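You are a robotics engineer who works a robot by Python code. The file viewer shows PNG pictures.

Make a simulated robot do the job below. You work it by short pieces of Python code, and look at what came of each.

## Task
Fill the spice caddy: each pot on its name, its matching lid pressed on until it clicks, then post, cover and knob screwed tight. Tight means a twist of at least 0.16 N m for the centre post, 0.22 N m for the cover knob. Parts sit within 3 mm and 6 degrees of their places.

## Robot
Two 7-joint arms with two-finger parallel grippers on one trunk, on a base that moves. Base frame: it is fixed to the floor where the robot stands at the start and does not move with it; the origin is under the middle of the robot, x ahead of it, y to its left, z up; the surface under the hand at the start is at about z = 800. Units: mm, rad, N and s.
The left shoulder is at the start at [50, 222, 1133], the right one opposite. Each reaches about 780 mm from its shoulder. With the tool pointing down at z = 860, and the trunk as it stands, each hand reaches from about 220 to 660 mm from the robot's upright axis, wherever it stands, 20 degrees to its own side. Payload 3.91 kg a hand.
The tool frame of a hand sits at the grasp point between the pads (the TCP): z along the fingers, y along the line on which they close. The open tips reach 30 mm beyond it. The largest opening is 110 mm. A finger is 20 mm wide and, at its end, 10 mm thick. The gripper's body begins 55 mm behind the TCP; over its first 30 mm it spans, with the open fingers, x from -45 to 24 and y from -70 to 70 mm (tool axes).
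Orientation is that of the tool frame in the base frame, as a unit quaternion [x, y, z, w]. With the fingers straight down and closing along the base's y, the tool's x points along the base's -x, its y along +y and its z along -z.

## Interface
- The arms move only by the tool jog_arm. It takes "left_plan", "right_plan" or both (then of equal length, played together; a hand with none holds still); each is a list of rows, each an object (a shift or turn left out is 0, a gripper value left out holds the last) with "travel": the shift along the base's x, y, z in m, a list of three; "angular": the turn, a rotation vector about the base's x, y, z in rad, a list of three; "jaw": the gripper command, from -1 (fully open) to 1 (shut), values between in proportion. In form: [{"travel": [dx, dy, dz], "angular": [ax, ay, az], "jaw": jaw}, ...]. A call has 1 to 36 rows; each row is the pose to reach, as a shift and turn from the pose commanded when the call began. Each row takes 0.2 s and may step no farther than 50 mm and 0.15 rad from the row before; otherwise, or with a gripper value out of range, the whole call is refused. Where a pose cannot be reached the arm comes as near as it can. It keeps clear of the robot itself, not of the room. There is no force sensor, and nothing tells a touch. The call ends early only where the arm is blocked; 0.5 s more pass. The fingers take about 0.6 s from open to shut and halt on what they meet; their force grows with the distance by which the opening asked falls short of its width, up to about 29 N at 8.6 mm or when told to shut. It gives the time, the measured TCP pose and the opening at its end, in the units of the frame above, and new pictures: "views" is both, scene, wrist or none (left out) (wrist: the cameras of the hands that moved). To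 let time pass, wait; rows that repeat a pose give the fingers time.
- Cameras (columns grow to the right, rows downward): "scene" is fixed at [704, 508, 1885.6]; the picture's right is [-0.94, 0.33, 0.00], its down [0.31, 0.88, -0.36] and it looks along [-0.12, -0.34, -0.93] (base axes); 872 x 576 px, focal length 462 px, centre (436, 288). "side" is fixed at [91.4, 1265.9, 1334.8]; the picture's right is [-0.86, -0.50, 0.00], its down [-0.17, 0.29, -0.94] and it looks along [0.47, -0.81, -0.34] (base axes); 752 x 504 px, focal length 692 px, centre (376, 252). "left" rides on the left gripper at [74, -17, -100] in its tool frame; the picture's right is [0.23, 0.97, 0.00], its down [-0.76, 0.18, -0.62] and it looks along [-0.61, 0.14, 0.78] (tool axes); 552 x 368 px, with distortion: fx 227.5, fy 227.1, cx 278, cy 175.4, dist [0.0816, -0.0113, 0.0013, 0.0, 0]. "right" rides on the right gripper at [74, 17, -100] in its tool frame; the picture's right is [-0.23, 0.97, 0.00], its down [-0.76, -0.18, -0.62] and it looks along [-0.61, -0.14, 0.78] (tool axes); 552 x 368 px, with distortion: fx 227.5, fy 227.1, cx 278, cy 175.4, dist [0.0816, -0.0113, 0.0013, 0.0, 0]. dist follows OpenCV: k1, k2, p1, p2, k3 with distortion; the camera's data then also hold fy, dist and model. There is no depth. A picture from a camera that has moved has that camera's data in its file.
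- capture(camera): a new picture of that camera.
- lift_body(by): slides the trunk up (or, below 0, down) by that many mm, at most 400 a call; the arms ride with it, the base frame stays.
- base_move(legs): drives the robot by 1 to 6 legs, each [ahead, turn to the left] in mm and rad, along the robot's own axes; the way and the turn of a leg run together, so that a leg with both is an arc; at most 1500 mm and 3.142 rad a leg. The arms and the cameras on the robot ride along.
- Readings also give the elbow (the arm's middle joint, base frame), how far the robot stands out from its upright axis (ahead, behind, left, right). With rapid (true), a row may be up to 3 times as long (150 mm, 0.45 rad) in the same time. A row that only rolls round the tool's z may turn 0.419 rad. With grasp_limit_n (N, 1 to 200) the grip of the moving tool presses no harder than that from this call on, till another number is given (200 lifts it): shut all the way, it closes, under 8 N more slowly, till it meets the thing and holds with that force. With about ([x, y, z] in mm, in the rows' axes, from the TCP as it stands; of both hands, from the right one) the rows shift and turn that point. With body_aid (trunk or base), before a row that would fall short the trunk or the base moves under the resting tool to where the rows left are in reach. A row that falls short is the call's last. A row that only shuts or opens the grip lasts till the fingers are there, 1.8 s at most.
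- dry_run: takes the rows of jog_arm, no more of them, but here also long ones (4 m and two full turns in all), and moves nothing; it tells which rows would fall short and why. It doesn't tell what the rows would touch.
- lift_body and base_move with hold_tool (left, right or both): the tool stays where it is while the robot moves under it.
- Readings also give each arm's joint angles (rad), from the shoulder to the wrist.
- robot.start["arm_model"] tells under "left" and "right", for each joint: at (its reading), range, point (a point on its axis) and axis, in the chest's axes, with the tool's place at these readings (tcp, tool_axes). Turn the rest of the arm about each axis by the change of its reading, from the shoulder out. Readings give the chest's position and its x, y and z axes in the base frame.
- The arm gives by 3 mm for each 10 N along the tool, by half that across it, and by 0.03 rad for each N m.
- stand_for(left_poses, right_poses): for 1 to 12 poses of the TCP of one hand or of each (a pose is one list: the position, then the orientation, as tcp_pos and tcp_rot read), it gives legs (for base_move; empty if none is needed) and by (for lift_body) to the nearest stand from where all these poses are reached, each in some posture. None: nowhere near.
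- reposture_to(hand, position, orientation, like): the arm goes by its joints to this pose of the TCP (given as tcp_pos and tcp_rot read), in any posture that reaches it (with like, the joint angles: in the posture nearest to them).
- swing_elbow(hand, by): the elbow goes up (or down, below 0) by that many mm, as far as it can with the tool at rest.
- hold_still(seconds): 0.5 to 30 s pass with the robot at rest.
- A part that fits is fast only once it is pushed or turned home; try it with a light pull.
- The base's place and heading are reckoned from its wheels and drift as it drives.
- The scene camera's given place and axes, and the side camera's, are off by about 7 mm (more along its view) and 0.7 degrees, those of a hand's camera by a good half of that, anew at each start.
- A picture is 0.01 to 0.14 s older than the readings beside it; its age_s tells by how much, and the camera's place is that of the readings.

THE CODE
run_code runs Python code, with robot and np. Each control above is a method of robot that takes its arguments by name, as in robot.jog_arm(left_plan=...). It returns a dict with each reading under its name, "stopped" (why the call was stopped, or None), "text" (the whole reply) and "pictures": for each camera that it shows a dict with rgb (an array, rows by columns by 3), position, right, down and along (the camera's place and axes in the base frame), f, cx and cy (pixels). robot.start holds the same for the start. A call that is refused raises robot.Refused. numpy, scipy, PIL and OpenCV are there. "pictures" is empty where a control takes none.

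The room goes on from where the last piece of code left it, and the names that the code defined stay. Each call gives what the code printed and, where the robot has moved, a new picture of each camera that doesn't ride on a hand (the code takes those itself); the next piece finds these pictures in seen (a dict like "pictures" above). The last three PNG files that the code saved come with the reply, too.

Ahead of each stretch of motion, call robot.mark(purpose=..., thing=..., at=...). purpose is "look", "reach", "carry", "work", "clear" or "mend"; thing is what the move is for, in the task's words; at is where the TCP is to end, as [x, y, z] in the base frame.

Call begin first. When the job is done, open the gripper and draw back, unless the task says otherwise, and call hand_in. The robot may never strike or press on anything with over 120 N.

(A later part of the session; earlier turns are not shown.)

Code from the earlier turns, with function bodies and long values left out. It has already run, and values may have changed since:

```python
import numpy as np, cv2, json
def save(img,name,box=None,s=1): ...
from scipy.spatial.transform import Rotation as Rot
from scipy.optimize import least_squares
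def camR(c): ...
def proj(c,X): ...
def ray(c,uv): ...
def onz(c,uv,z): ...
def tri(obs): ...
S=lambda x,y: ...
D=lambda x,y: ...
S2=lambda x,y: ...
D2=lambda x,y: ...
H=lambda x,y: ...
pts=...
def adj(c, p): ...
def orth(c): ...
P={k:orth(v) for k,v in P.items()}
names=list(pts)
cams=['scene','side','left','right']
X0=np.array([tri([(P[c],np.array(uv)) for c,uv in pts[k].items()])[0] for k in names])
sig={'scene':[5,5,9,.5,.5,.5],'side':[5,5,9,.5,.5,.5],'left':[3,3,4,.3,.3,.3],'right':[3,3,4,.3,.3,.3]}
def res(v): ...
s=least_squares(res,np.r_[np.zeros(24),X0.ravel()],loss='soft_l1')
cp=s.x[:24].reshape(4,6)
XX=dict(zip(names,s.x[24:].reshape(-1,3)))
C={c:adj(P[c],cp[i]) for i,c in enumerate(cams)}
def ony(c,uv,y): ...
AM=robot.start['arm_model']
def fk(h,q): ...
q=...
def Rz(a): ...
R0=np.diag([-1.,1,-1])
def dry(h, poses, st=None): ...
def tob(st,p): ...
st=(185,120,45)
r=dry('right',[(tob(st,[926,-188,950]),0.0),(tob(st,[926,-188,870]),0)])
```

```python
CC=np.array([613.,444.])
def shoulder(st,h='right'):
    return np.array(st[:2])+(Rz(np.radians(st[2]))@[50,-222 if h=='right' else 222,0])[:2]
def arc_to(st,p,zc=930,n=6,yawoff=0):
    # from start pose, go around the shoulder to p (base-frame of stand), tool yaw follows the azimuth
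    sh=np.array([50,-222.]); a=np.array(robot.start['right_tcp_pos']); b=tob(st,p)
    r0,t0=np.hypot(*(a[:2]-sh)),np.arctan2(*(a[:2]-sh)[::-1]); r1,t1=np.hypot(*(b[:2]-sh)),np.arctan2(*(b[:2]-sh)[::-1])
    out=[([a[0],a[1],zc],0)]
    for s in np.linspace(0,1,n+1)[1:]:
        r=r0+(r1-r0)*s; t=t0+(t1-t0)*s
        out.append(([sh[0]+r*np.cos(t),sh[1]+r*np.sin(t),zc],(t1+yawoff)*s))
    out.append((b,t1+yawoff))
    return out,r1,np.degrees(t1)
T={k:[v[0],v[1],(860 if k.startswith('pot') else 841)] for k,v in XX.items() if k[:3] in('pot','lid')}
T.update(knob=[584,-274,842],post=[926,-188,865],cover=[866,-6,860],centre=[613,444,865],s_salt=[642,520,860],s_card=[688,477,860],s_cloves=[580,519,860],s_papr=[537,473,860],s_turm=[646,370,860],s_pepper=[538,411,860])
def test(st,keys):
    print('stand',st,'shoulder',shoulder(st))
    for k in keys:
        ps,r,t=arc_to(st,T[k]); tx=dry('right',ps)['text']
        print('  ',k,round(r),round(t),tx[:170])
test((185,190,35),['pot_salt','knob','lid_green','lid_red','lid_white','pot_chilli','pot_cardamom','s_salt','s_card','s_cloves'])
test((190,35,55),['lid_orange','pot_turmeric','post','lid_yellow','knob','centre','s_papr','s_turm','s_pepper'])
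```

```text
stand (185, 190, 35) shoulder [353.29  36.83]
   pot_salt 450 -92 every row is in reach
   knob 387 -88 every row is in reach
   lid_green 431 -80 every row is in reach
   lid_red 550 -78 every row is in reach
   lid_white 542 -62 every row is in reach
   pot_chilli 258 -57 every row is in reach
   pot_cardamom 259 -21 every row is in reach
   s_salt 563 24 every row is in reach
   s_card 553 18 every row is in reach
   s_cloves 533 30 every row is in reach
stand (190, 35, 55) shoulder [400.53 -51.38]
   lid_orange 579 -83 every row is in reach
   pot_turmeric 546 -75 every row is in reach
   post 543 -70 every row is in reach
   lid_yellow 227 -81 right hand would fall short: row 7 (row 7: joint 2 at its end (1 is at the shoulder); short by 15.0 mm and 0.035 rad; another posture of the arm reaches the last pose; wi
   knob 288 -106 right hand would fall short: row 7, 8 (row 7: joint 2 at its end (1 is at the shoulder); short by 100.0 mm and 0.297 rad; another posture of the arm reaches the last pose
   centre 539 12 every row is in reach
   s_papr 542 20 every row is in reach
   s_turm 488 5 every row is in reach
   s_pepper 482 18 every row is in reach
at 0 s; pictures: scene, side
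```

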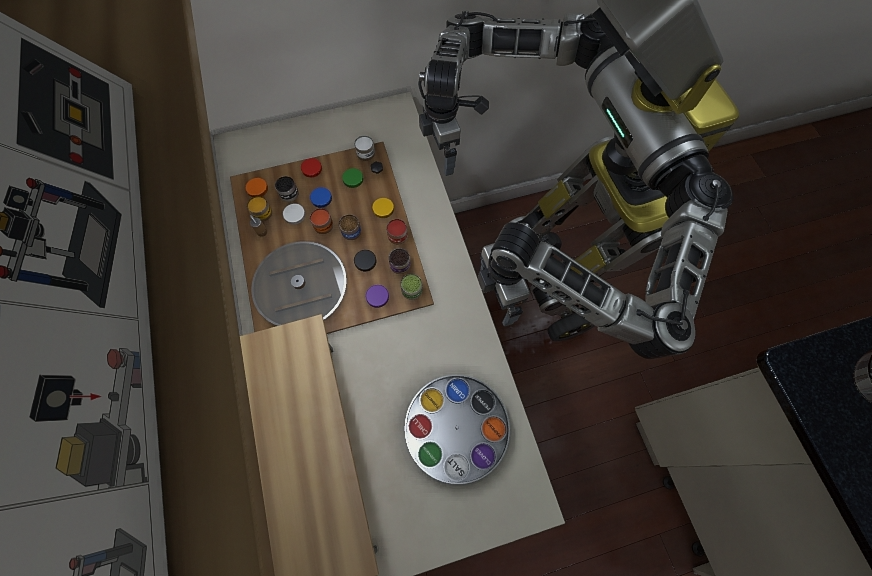

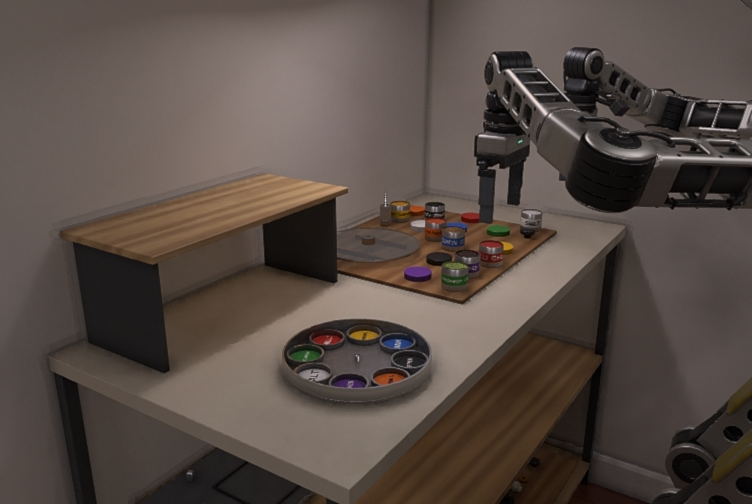

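```python
def gam(img,g=0.5): return (255*(img/255.)**g).astype(np.uint8)
save(gam(P['left']['rgb']),'a.png',(150,0,552,140),4)
save(gam(P['right']['rgb']),'b.png',(0,0,440,110),4)
save(gam(P['side']['rgb']),'c.png',(330,215,752,504),4)
```

```text
at 0 s; pictures: a.png, b.png, c.png
```

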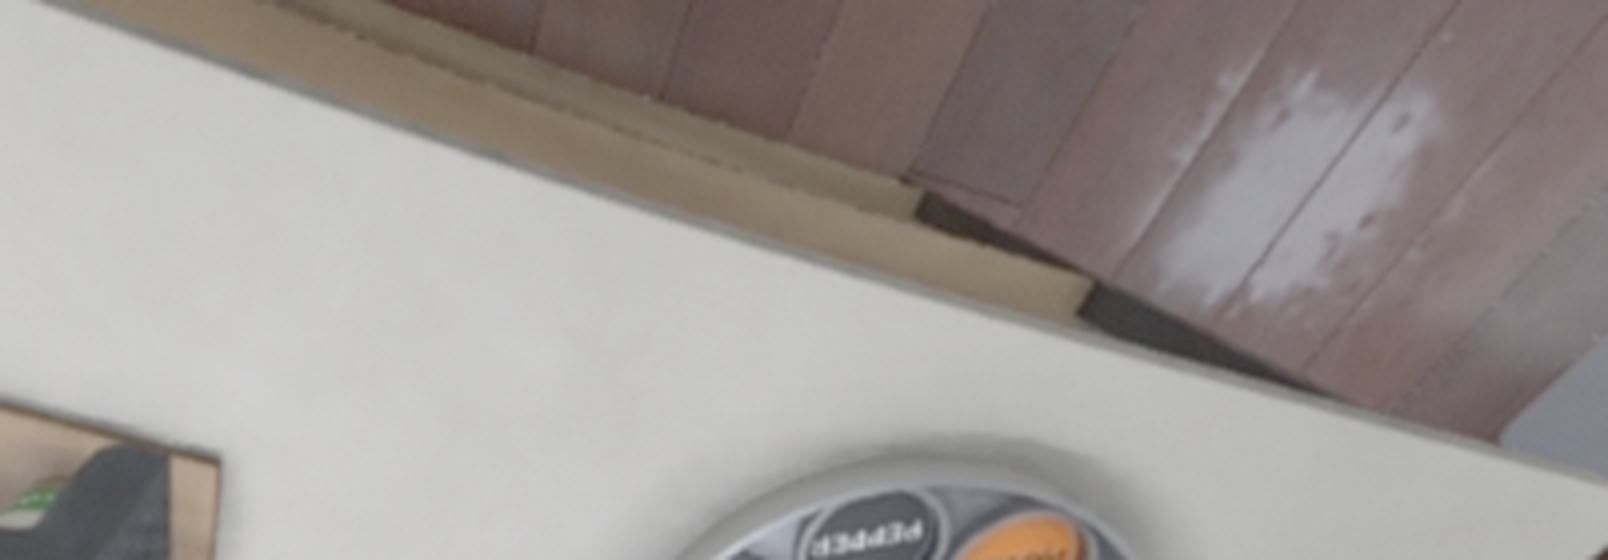

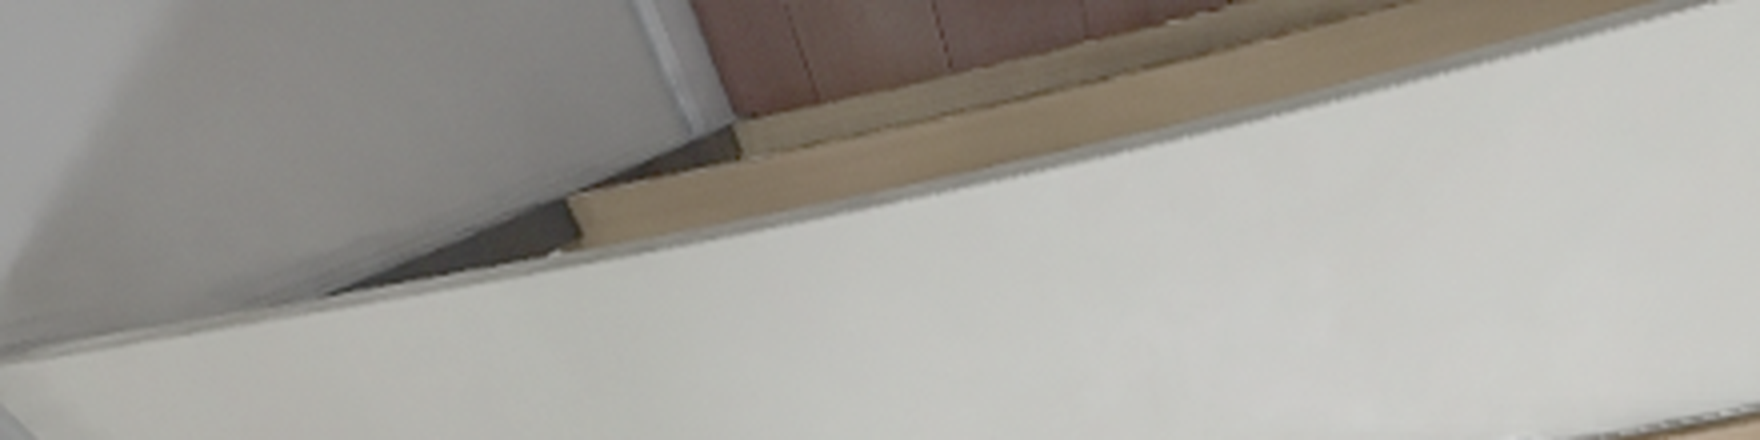

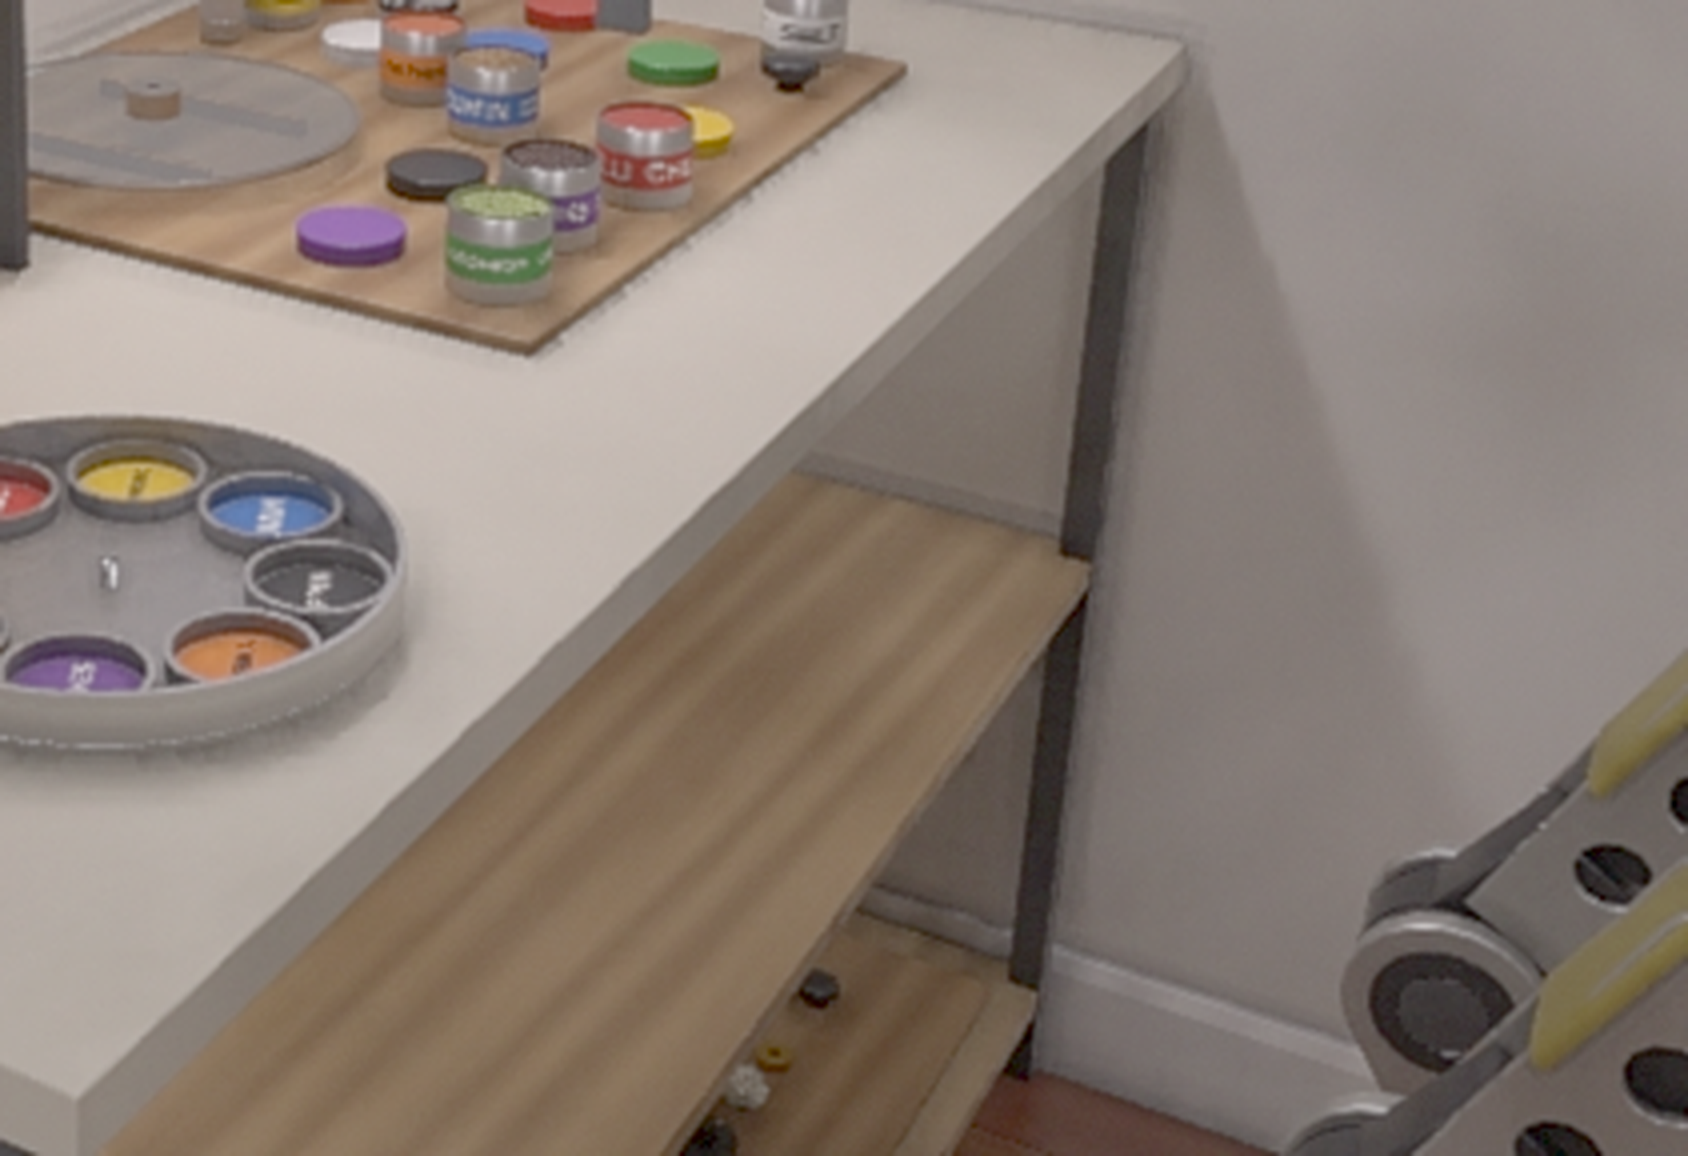

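```python
A=lambda x,y:np.array((150+x/4,y/4)); B=lambda x,y:np.array((x/4,y/4)); E=lambda x,y:np.array((330+x/4,215+y/4))
print('mid shelf',tri([(C['right'],B(566,198)),(C['side'],E(1091,567))]))
print('low shelf',tri([(C['right'],B(734,122)),(C['side'],E(1036,992))]))
print('top',tri([(C['scene'],np.array((410,91.))),(C['side'],E(1185,42))]))
print('left mid', onz(C['left'],[A(1093,279),A(270,2)],445))
print('left top', onz(C['left'],[A(1600,484),A(30,2)],802))
for p in ([148,155,430],[148,-80,447],[148,-155,430],[148,80,447],[0,200,100],[0,-200,100]): print(p,proj(C['side'],p),proj(C['scene'],p))
for y in (120,150,180,200): print(ony(C['scene'],[(650,245),(551,307),(574,332)],y))
for y in (120,150,180): print(ony(C['side'],[E(1350,1095),E(1290,1150)],y))
for y in (-120,-150,-180,-90): print(ony(C['side'],[E(1440,910),E(1440,1008),E(1342,990),E(1440,850)],y))
save(gam(P['scene']['rgb']),'a.png',(470,130,700,370),6)
```

```text
mid shelf (array([ 421.19, -504.97,  427.68]), [array([-0.4, -0.4]), array([-0.4, -0. ])])
low shelf (array([ 420.53, -498.1 ,   85.78]), [array([-0., -0.]), array([-0., -0.])])
top (array([ 406.53, -531.05,  799.4 ]), [array([-0.1,  0.1]), array([ 0.2, -0.1])])
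left mid [[471.83 660.1  445.  ]
 [446.77  88.77 445.  ]]
left top [[458.39 666.15 802.  ]
 [435.52  90.69 802.  ]]
[148, 155, 430] [[667.87 545.98]] [[550.43 305.47]]
[148, -80, 447] [[688.44 466.5 ]] [[523.85 244.07]]
[148, -155, 430] [[692.3  454.24]] [[514.73 228.58]]
[148, 80, 447] [[675.98 513.06]] [[542.48 284.05]]
[0, 200, 100] [[725.7  741.48]] [[568.58 331.38]]
[0, -200, 100] [[743.64 588.17]] [[529.12 247.3 ]]
[[-156.32  120.    618.94]
 [  84.55  120.    260.54]
 [-233.14  120.   -431.84]]
[[ -90.67  150.    716.65]
 [ 131.74  150.    385.7 ]
 [-161.6   150.   -253.62]]
[[-25.02 180.   814.35]
 [178.94 180.   510.87]
 [-90.06 180.   -75.4 ]]
[[ 18.75 200.   879.48]
 [210.4  200.   594.32]
 [-42.37 200.    43.42]]
[[166.36 120.   521.4 ]
 [186.88 120.   482.87]]
[[164.43 150.   542.7 ]
 [184.41 150.   505.18]]
[[162.49 180.   563.99]
 [181.94 180.   527.49]]
[[ 154.74 -120.    478.19]
 [ 146.59 -120.    420.54]
 [ 194.19 -120.    413.8 ]
 [ 159.65 -120.    512.88]]
[[ 156.09 -150.    459.65]
 [ 147.76 -150.    400.75]
 [ 196.39 -150.    393.87]
 [ 161.1  -150.    495.09]]
[[ 157.43 -180.    441.11]
 [ 148.92 -180.    380.96]
 [ 198.59 -180.    373.93]
 [ 162.55 -180.    477.3 ]]
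[[153.4  -90.   496.73]
 [145.42 -90.   440.33]
 [191.99 -90.   433.74]
 [158.2  -90.   530.67]]
at 0 s; pictures: a.png
```

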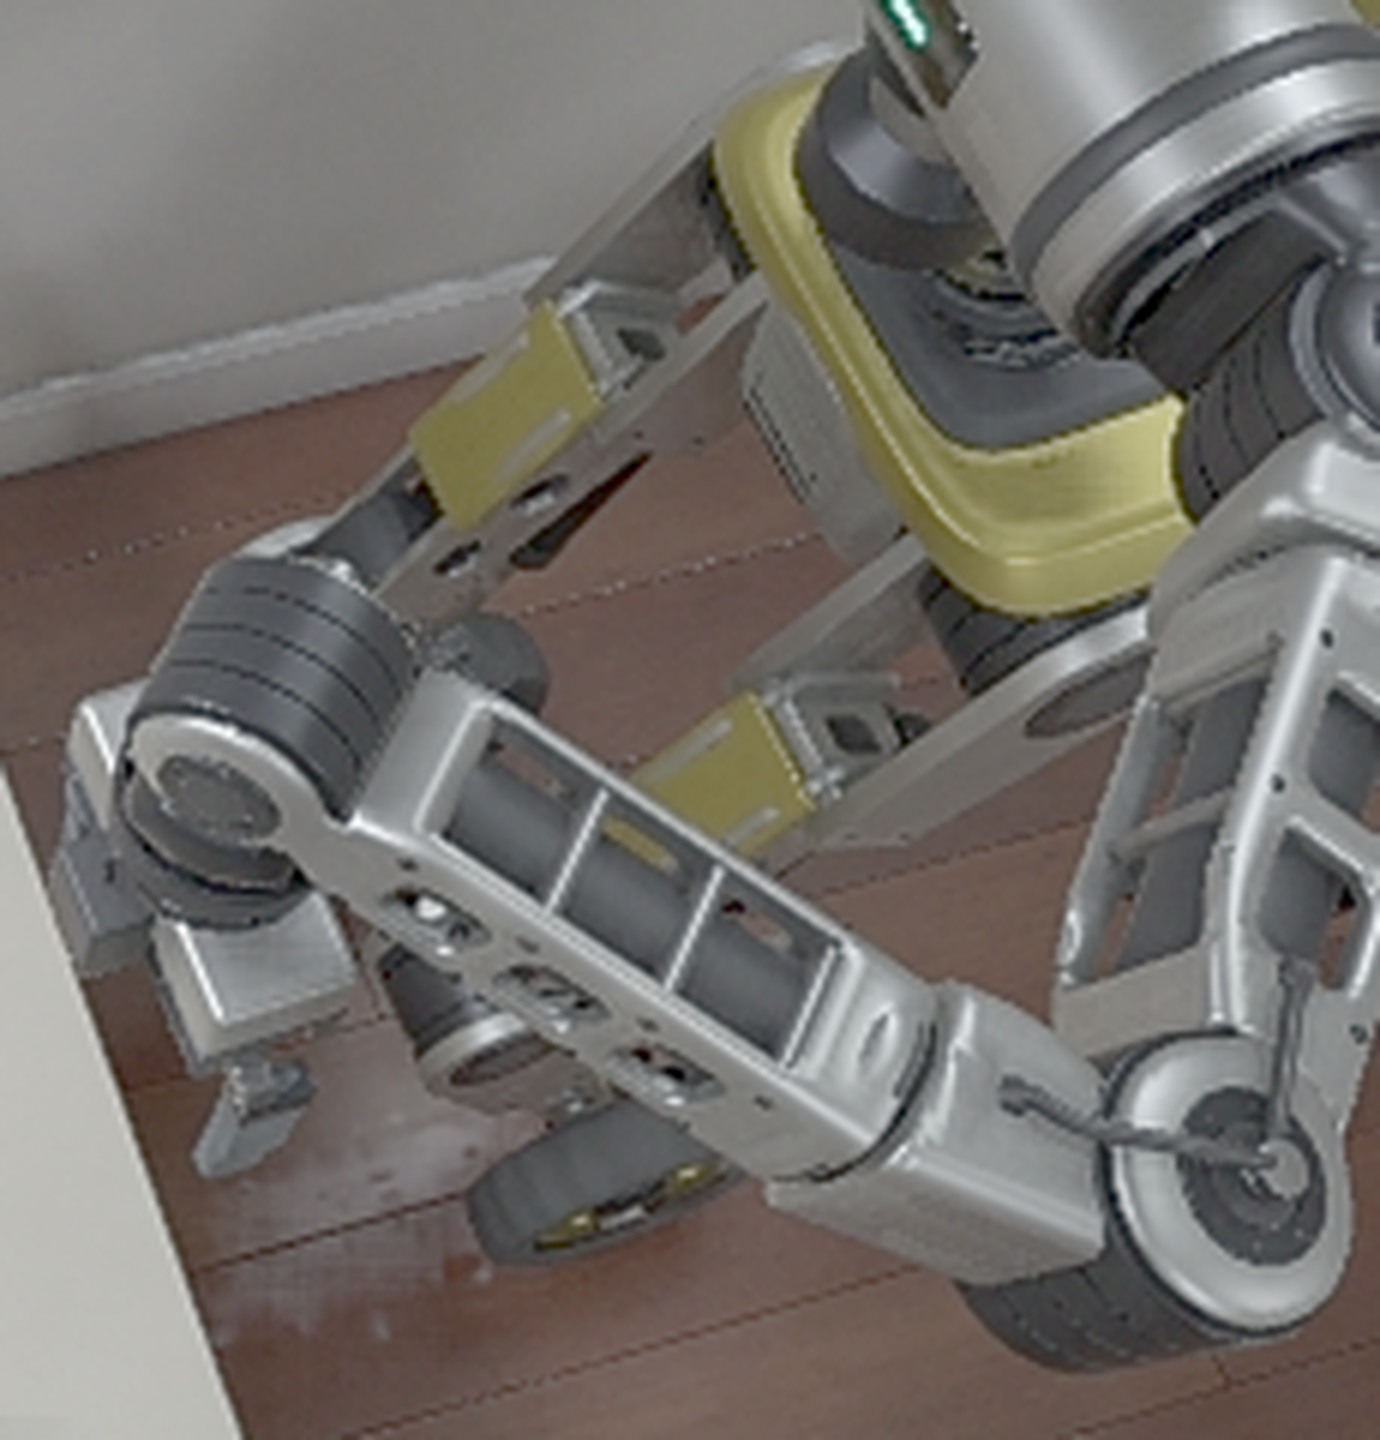

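```python
def dryR(h,poses,p0,Rc):
    rows=[{'travel':list((np.array(p)-p0)/1000),'angular':list(Rot.from_matrix(R@Rc.T).as_rotvec())} for p,R in poses]
    return robot.dry_run(**{h+'_plan':rows})
def Rtool(yaw,tilt=0):
    # yaw: azimuth of the tool's -x (camera on the opposite side); tilt>0: fingers lean toward that azimuth
    return Rz(yaw)@Rot.from_rotvec([0,-tilt,0]).as_matrix()@R0
def test2(st,keys,tilts={}):
    print('stand',st,'shoulder',shoulder(st))
    for k in keys:
        ps,r,t=arc_to(st,T[k],zc=925); tl=np.radians(tilts.get(k,0)); n=len(ps)
        poses=[(p,Rtool(y,tl*min(1,i/(n-3)))) for i,(p,y) in enumerate(ps)]
        tx=dryR('right',poses,np.array(robot.start['right_tcp_pos']),R0)['text']
        if tx!='every row is in reach': print('  ',k,round(r),round(t),tx[28:150])
keys=['pot_salt','knob','lid_green','lid_yellow','pot_chilli','pot_cloves','lid_red','pot_pepper','s_salt','s_card','s_cloves','s_papr','lid_orange','pot_turmeric','post']
tl=dict(lid_orange=28,pot_turmeric=16,post=12)
for st in [(180,160,42),(182,145,45),(183,135,48)]: test2(st,keys,tl)
```

```text
stand (180, 160, 42) shoulder [365.7   28.48]
stand (182, 145, 45) shoulder [374.33  23.38]
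stand (183, 135, 48) shoulder [381.43  23.61]
   lid_yellow 284 -86  row 7 (row 7: joint 2 at its end (1 is at the shoulder); short by 10.0 mm and 0.035 rad; another posture of the arm reach
at 0 s; pictures: scene, side
```

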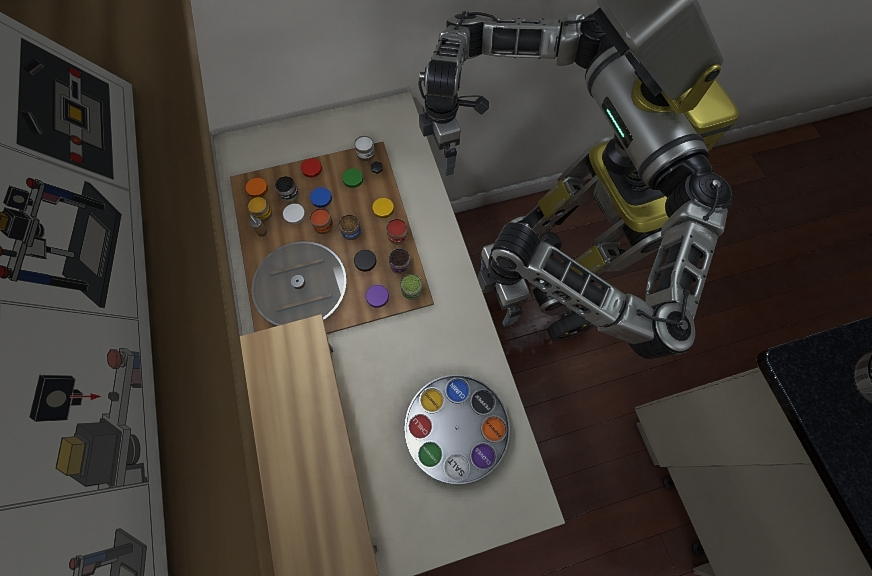

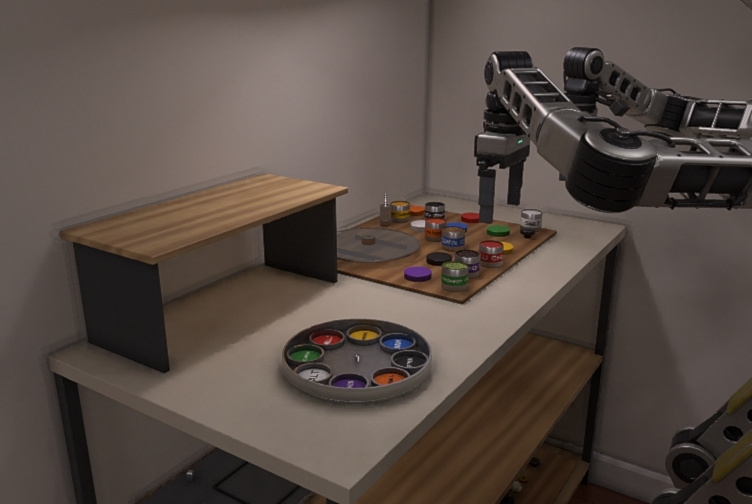

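```python
robot.mark(purpose='reach',thing='spice pots and caddy',at=[603,361,1038])
r=robot.base_move(legs=[[0,np.radians(37)],[235,np.radians(6)]])
print(r['text'])
LOG=[]
def cap(c='right',tag=''):
    r=robot.capture(camera=c); p=orth(r['pictures'][c]); p['read']={k:v for k,v in r.items() if k not in('pictures','text')}; p['cam']=c; p['tag']=tag
    LOG.append(p); return p
p=cap('right','stand'); print(p['read']); save(p['rgb'],'a.png',None,2)
p=cap('left','stand'); save(p['rgb'],'b.png',None,2)
```

```text
time: 7.8
left_tcp_pos: [331.6, 606.1, 1051.0]
left_tcp_rot: [-0.352, 0.936, 0.001, 0.0]
left_opening: 110.2
left_joint angles: [1.637, 0.843, -1.309, 1.649, -1.499, 1.878, -2.316]
left_elbow: [55.3, 614.1, 1151.5]
right_tcp_pos: [573.1, 312.7, 1039.6]
right_tcp_rot: [-0.352, 0.936, 0.0, 0.001]
right_opening: 110.0
right_joint angles: [1.44, 0.531, -1.072, 1.674, 1.496, -2.011, 1.1]
right_elbow: [617.3, 54.5, 1107.0]
trunk travel left (down, up): [-375.0, 107.0]
robot x, y, heading: [145.4, 113.9, 0.725]
stands out: [511.0, 293.0, 500.0, 429.0]
chest position: [145.0, 117.5, 1132.7]
chest axes: [[0.7521, 0.6591, 0.0], [-0.6591, 0.7521, 0.0], [0.0, 0.0, 1.0]]
stopped in leg 2: the robot was blocked (the scanner: something stands in the base's way); the commanded pose is now the measured one
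{'stopped': None, 'taken': ''}
at 8 s; pictures: scene, side, a.png, b.png
```

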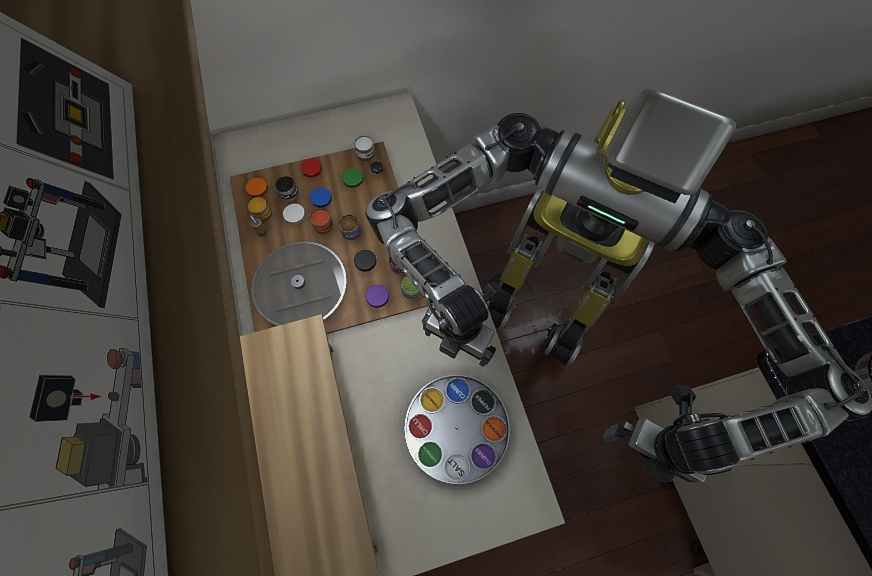

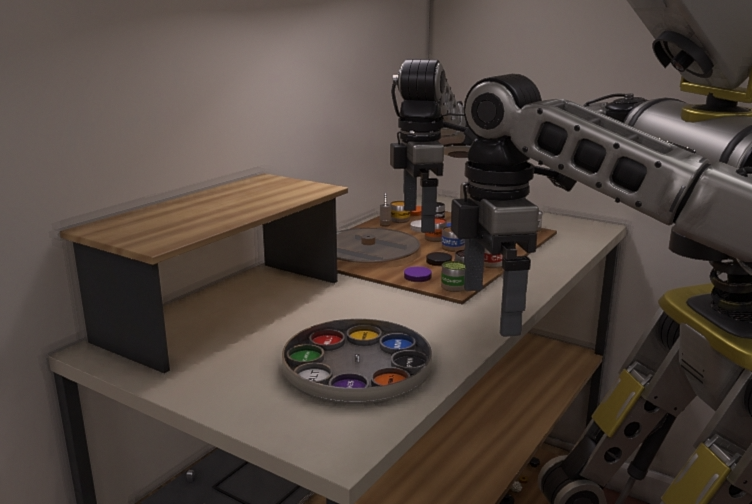

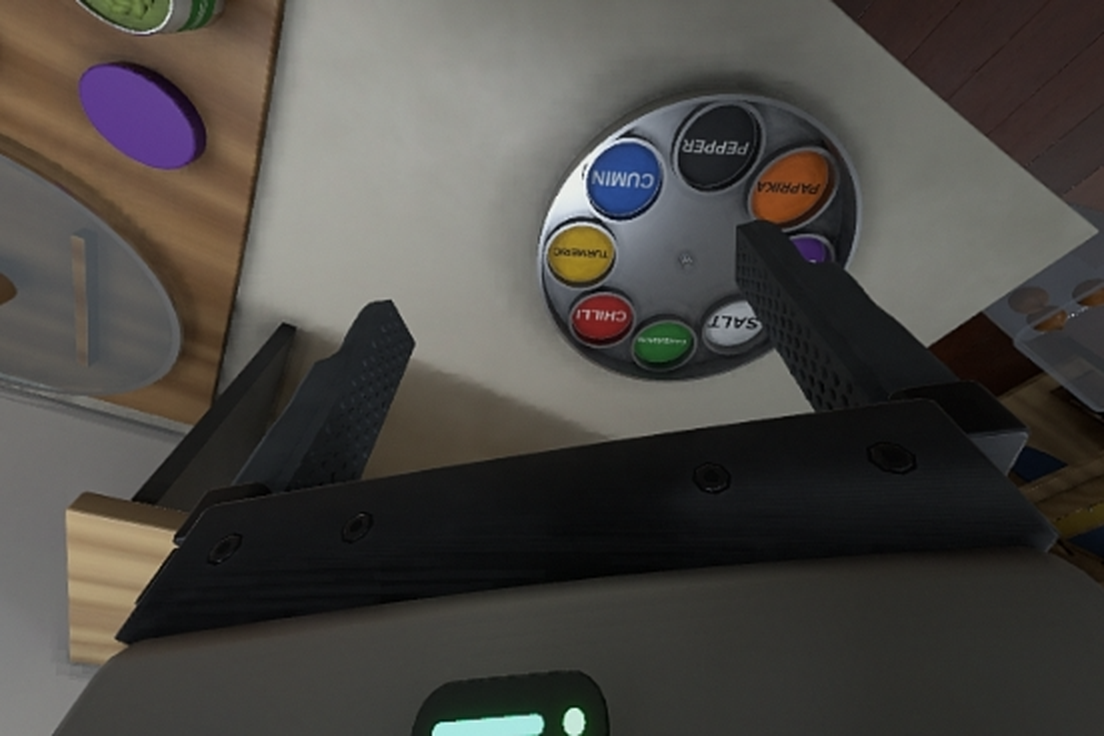

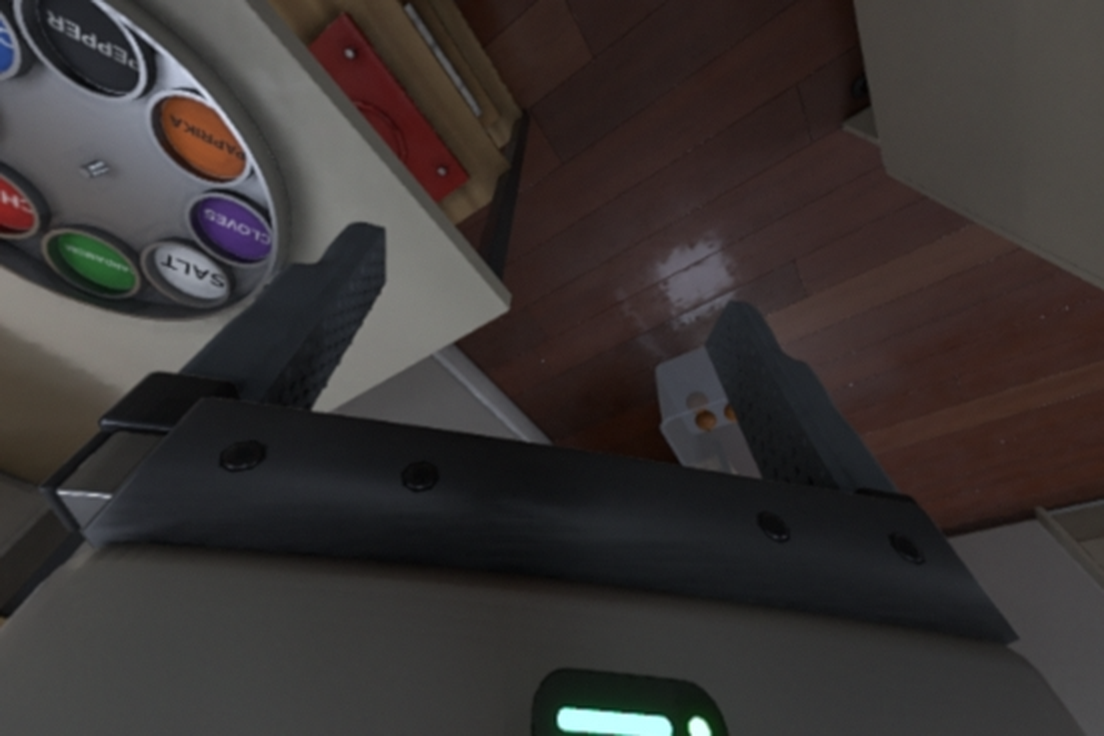

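```python
save(gam(seen['scene']['rgb']),'a.png',(460,220,640,380),6)
save(gam(seen['side']['rgb']),'b.png',(480,330,752,504),5)
st=(145,117.5,41.3)
def fromb(st,p): return Rz(np.radians(st[2]))@np.array(p,float)+[st[0],st[1],0]
for p in ([145,-155,435],[145,-90,435],[191,-155,435],[145,155,435],[191,155,435],[110,-200,110]): print(p,fromb(st,p),proj(C['side'],fromb(st,p)),proj(C['scene'],fromb(st,p)))
for k,p in [('orange',[800,-324,835]),('x',[800,0,860]),('x',[830,0,860]),('s_salt',[642,520,860]),('pepper',[833,-280,860]),('cover',[866,-6,860]),('post',[926,-188,865])]:
    for yaw in (0,0.7):
        qq=list(Rot.from_matrix(Rtool(yaw)).as_quat())
        print(k,p,yaw,robot.stand_for(right_poses=[p+qq])['text'].replace('\n',' '))
```

```text
[145, -155, 435] [356.23  96.75 435.  ] [[561.68 486.03]] [[486.77 308.53]]
[145, -90, 435] [313.33 145.59 435.  ] [[576.51 508.04]] [[504.19 317.72]]
[191, -155, 435] [390.79 127.11 435.  ] [[539.86 488.83]] [[480.43 319.95]]
[145, 155, 435] [151.63 329.65 435.  ] [[647.13 612.92]] [[572.21 353.6 ]]
[191, 155, 435] [186.19 360.01 435.  ] [[620.13 617.42]] [[566.51 365.9 ]]
[110, -200, 110] [359.64  39.85 110.  ] [[554.42 592.81]] [[471.55 322.5 ]]
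orange [800, -324, 835] 0 legs: [[0.0, 0.588], [-270.4, 0.0], [0.0, -0.326]] by: -100.0
orange [800, -324, 835] 0.7 legs: [[0.0, 0.588], [-270.4, 0.0], [0.0, -0.326]] by: -100.0
x [800, 0, 860] 0 legs: [] by: -100.0
x [800, 0, 860] 0.7 legs: [] by: -100.0
x [830, 0, 860] 0 legs: [] by: -100.0
x [830, 0, 860] 0.7 legs: [] by: -100.0
s_salt [642, 520, 860] 0 legs: [[0.0, 1.107], [167.7, 0.0], [0.0, -0.845]] by: 0.0
s_salt [642, 520, 860] 0.7 legs: [[0.0, 1.107], [167.7, 0.0], [0.0, -0.845]] by: 0.0
pepper [833, -280, 860] 0 legs: [[0.0, 0.588], [-270.4, 0.0], [0.0, -0.326]] by: -100.0
pepper [833, -280, 860] 0.7 legs: [[0.0, 0.588], [-270.4, 0.0], [0.0, -0.326]] by: -100.0
cover [866, -6, 860] 0 legs: [] by: -100.0
cover [866, -6, 860] 0.7 legs: [] by: -100.0
post [926, -188, 865] 0 legs: None by: None
post [926, -188, 865] 0.7 legs: None by: None
at 8 s; pictures: scene, side, a.png, b.png
```

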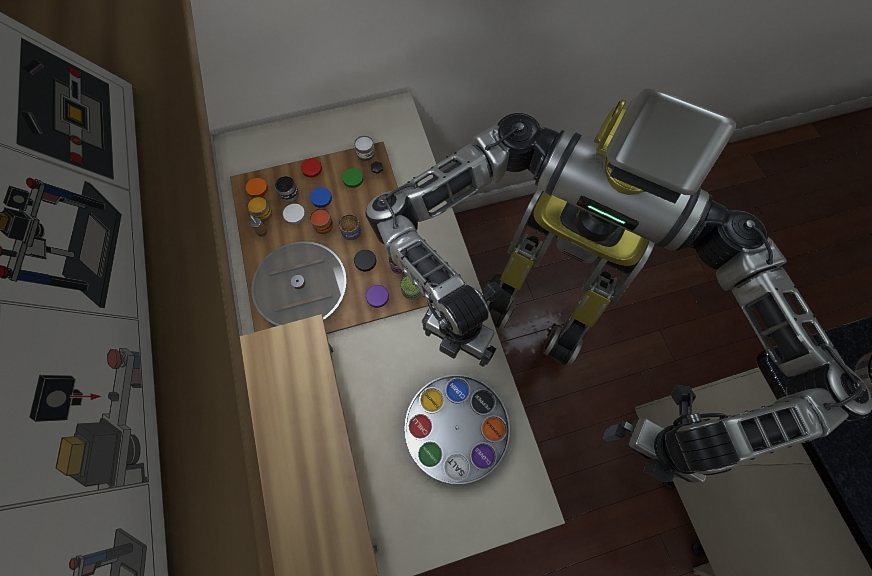

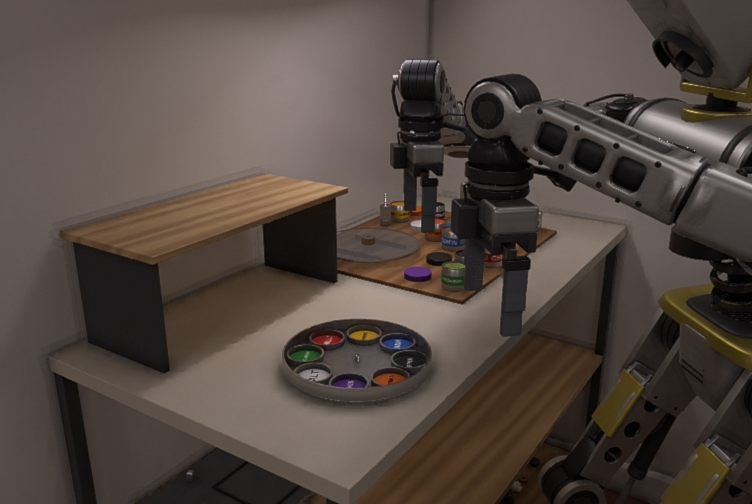

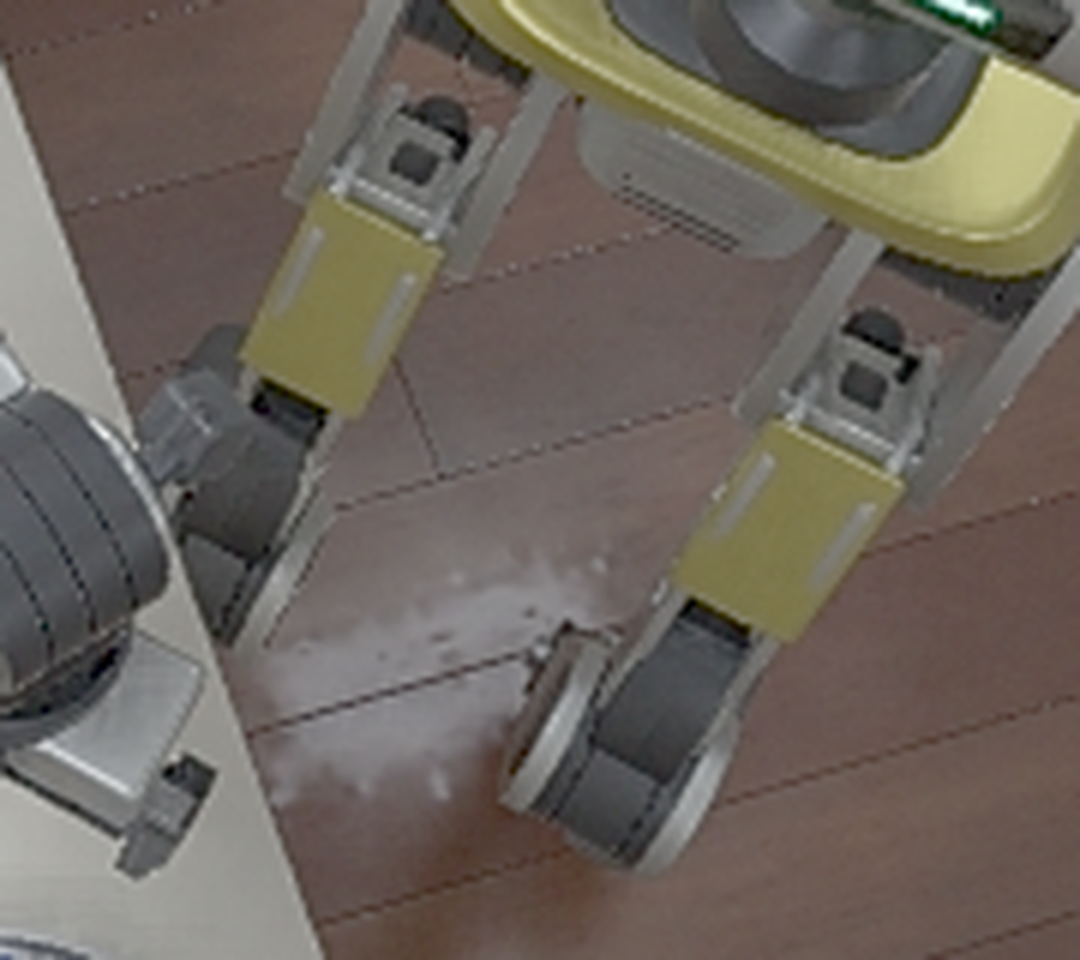

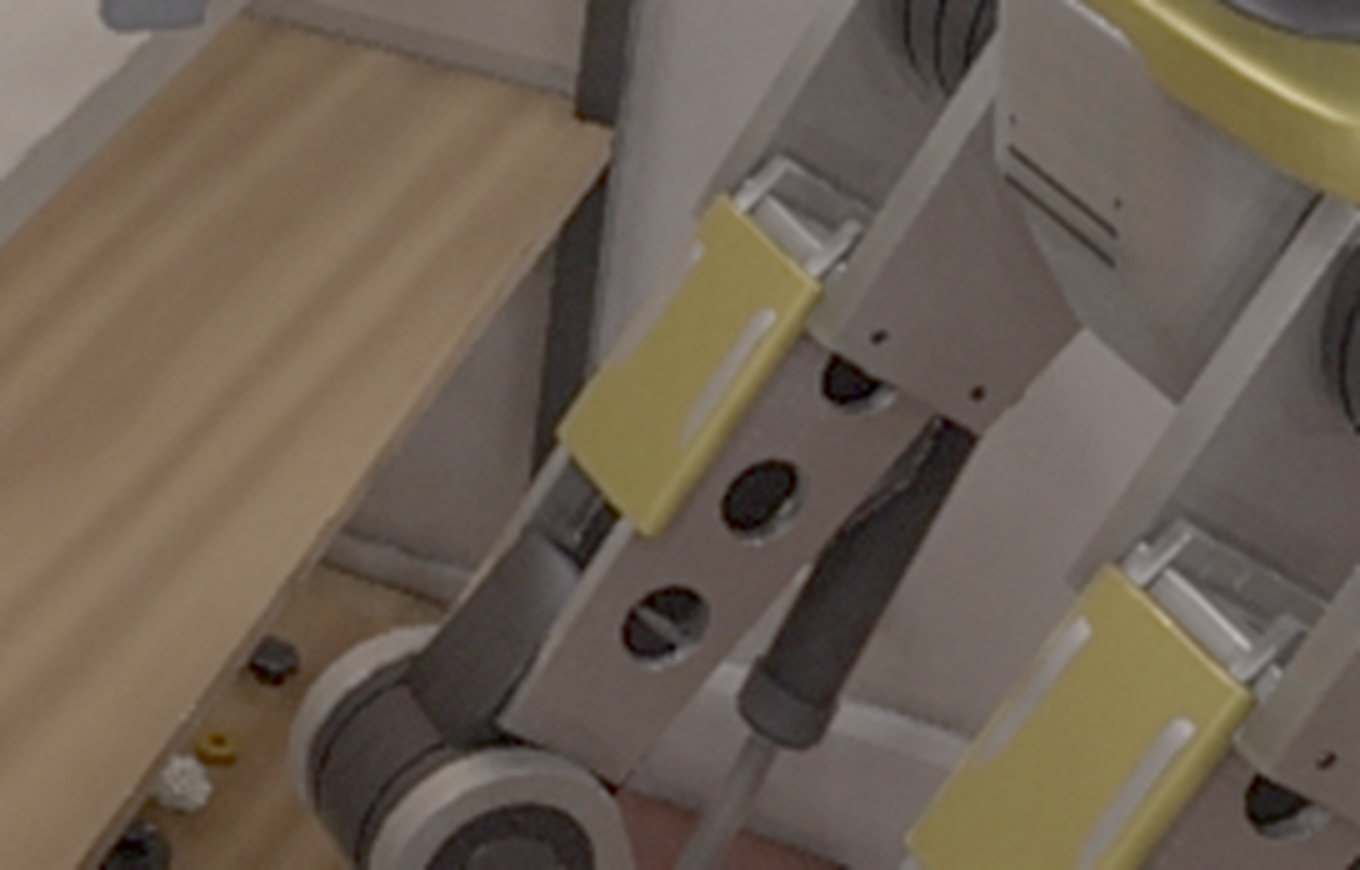

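```python
CUR=r
def st_now(r): 
    return (r['chest position'][0],r['chest position'][1],np.degrees(np.arctan2(r['chest axes'][0][1],r['chest axes'][0][0])))
st0=st_now(CUR); print(st0)
def test3(st,keys,tilts={},verbose=False):
    print('stand',st,'shoulder',shoulder(st))
    p0=np.array(CUR['right_tcp_pos']); Rc=Rot.from_quat(CUR['right_tcp_rot']).as_matrix()
    for k in keys:
        ps,rr,t=arc_to(st,T[k],zc=(905 if k[:3] in('lid','kno') else 930),n=8); tl=np.radians(tilts.get(k,0)); n=len(ps)
        poses=[(fromb(st0,p),Rz(np.radians(st0[2]))@Rtool(y,tl*min(1,i/(n-3)))) for i,(p,y) in enumerate(ps)]
        tx=dryR('right',poses,p0,Rc)['text']
        if tx!='every row is in reach': print('  ',k,round(rr),round(t),tx[28:150])
tl=dict(lid_orange=33,pot_turmeric=21,post=17,pot_pepper=5)
for h in (52,54,56): test3((145,117.5,h),keys+['lid_white','cover'],tl)
test3((146,140,50),keys+['lid_white','cover'],tl)
```

```text
(145.0, 117.5, np.float64(41.22958216436832))
stand (145, 117.5, 52) shoulder [350.72  20.22]
stand (145, 117.5, 54) shoulder [353.99  27.46]
stand (145, 117.5, 56) shoulder [357.01  34.81]
stand (146, 140, 50) shoulder [348.2  35.6]
at 8 s; pictures: scene, side
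```

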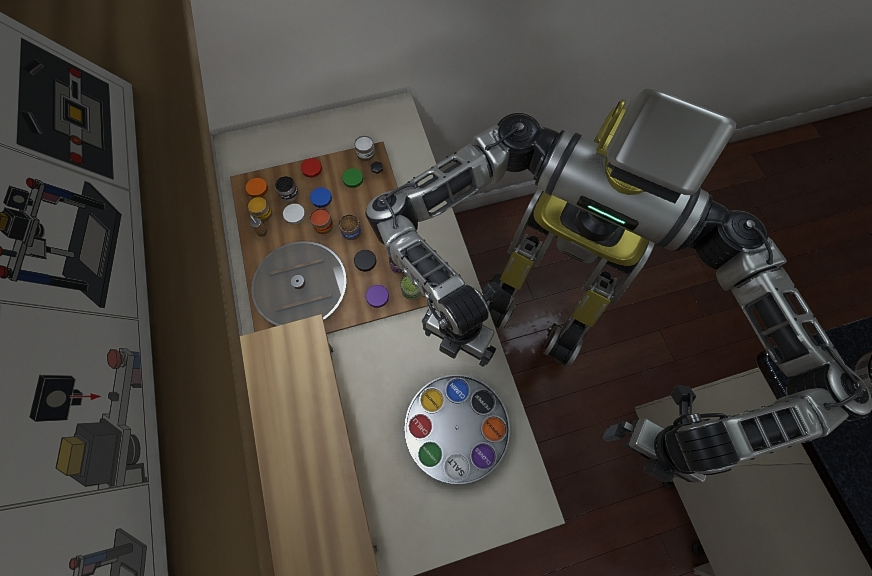

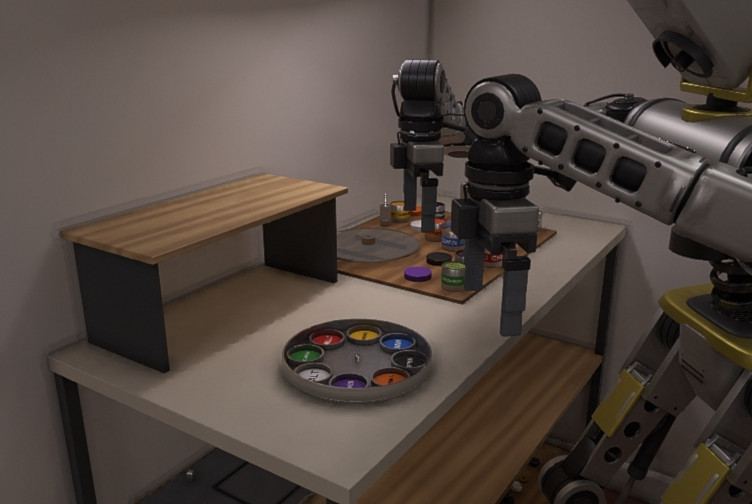

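```python
robot.mark(purpose='reach',thing='spice pots and caddy',at=[510,415,1039])
r=robot.base_move(legs=[[0,np.radians(56-41.4)]])
print(r['text']); CUR=r
def cap(c='right',tag='',rd=None):
    rr=robot.capture(camera=c); p=orth(rr['pictures'][c]); p['read']={k:v for k,v in CUR.items() if k not in('pictures','text')}; p['cam']=c; p['tag']=tag
    LOG.append(p); return p
p=cap('right','stand2'); print({k:v for k,v in p.items() if k not in('rgb','read')}); save(p['rgb'],'a.png',None,3)
```

```text
time: 9.2
left_tcp_pos: [203.1, 636.7, 1050.4]
left_tcp_rot: [-0.468, 0.884, 0.001, 0.001]
left_opening: 110.2
left_joint angles: [1.637, 0.845, -1.307, 1.651, -1.499, 1.878, -2.316]
left_elbow: [-64.6, 575.0, 1151.0]
right_tcp_pos: [510.1, 413.8, 1039.3]
right_tcp_rot: [-0.468, 0.884, 0.0, 0.0]
right_opening: 110.0
right_joint angles: [1.44, 0.532, -1.072, 1.677, 1.496, -2.011, 1.1]
right_elbow: [619.1, 175.6, 1109.6]
trunk travel left (down, up): [-375.0, 107.0]
robot x, y, heading: [144.6, 116.5, 0.974]
stands out: [510.0, 293.0, 500.0, 430.0]
chest position: [145.4, 117.3, 1132.7]
chest axes: [[0.5623, 0.827, 0.0], [-0.827, 0.5623, 0.0004], [0.0003, -0.0002, 1.0]]
{'position': array([ 454.8,  362.9, 1140.5]), 'right': array([-0.68,  0.74, -0.  ]), 'down': array([0.58, 0.53, 0.62]), 'along': array([ 0.46,  0.42, -0.78]), 'f': 227.5, 'cx': 278.0, 'cy': 175.4, 'fy': 227.1, 'dist': array([ 0.08, -0.01,  0.  ,  0.  ,  0.  ]), 'model': 'radial', 'age_s': 0.099, 'cam': 'right', 'tag': 'stand2'}
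at 9 s; pictures: scene, side, a.png
```

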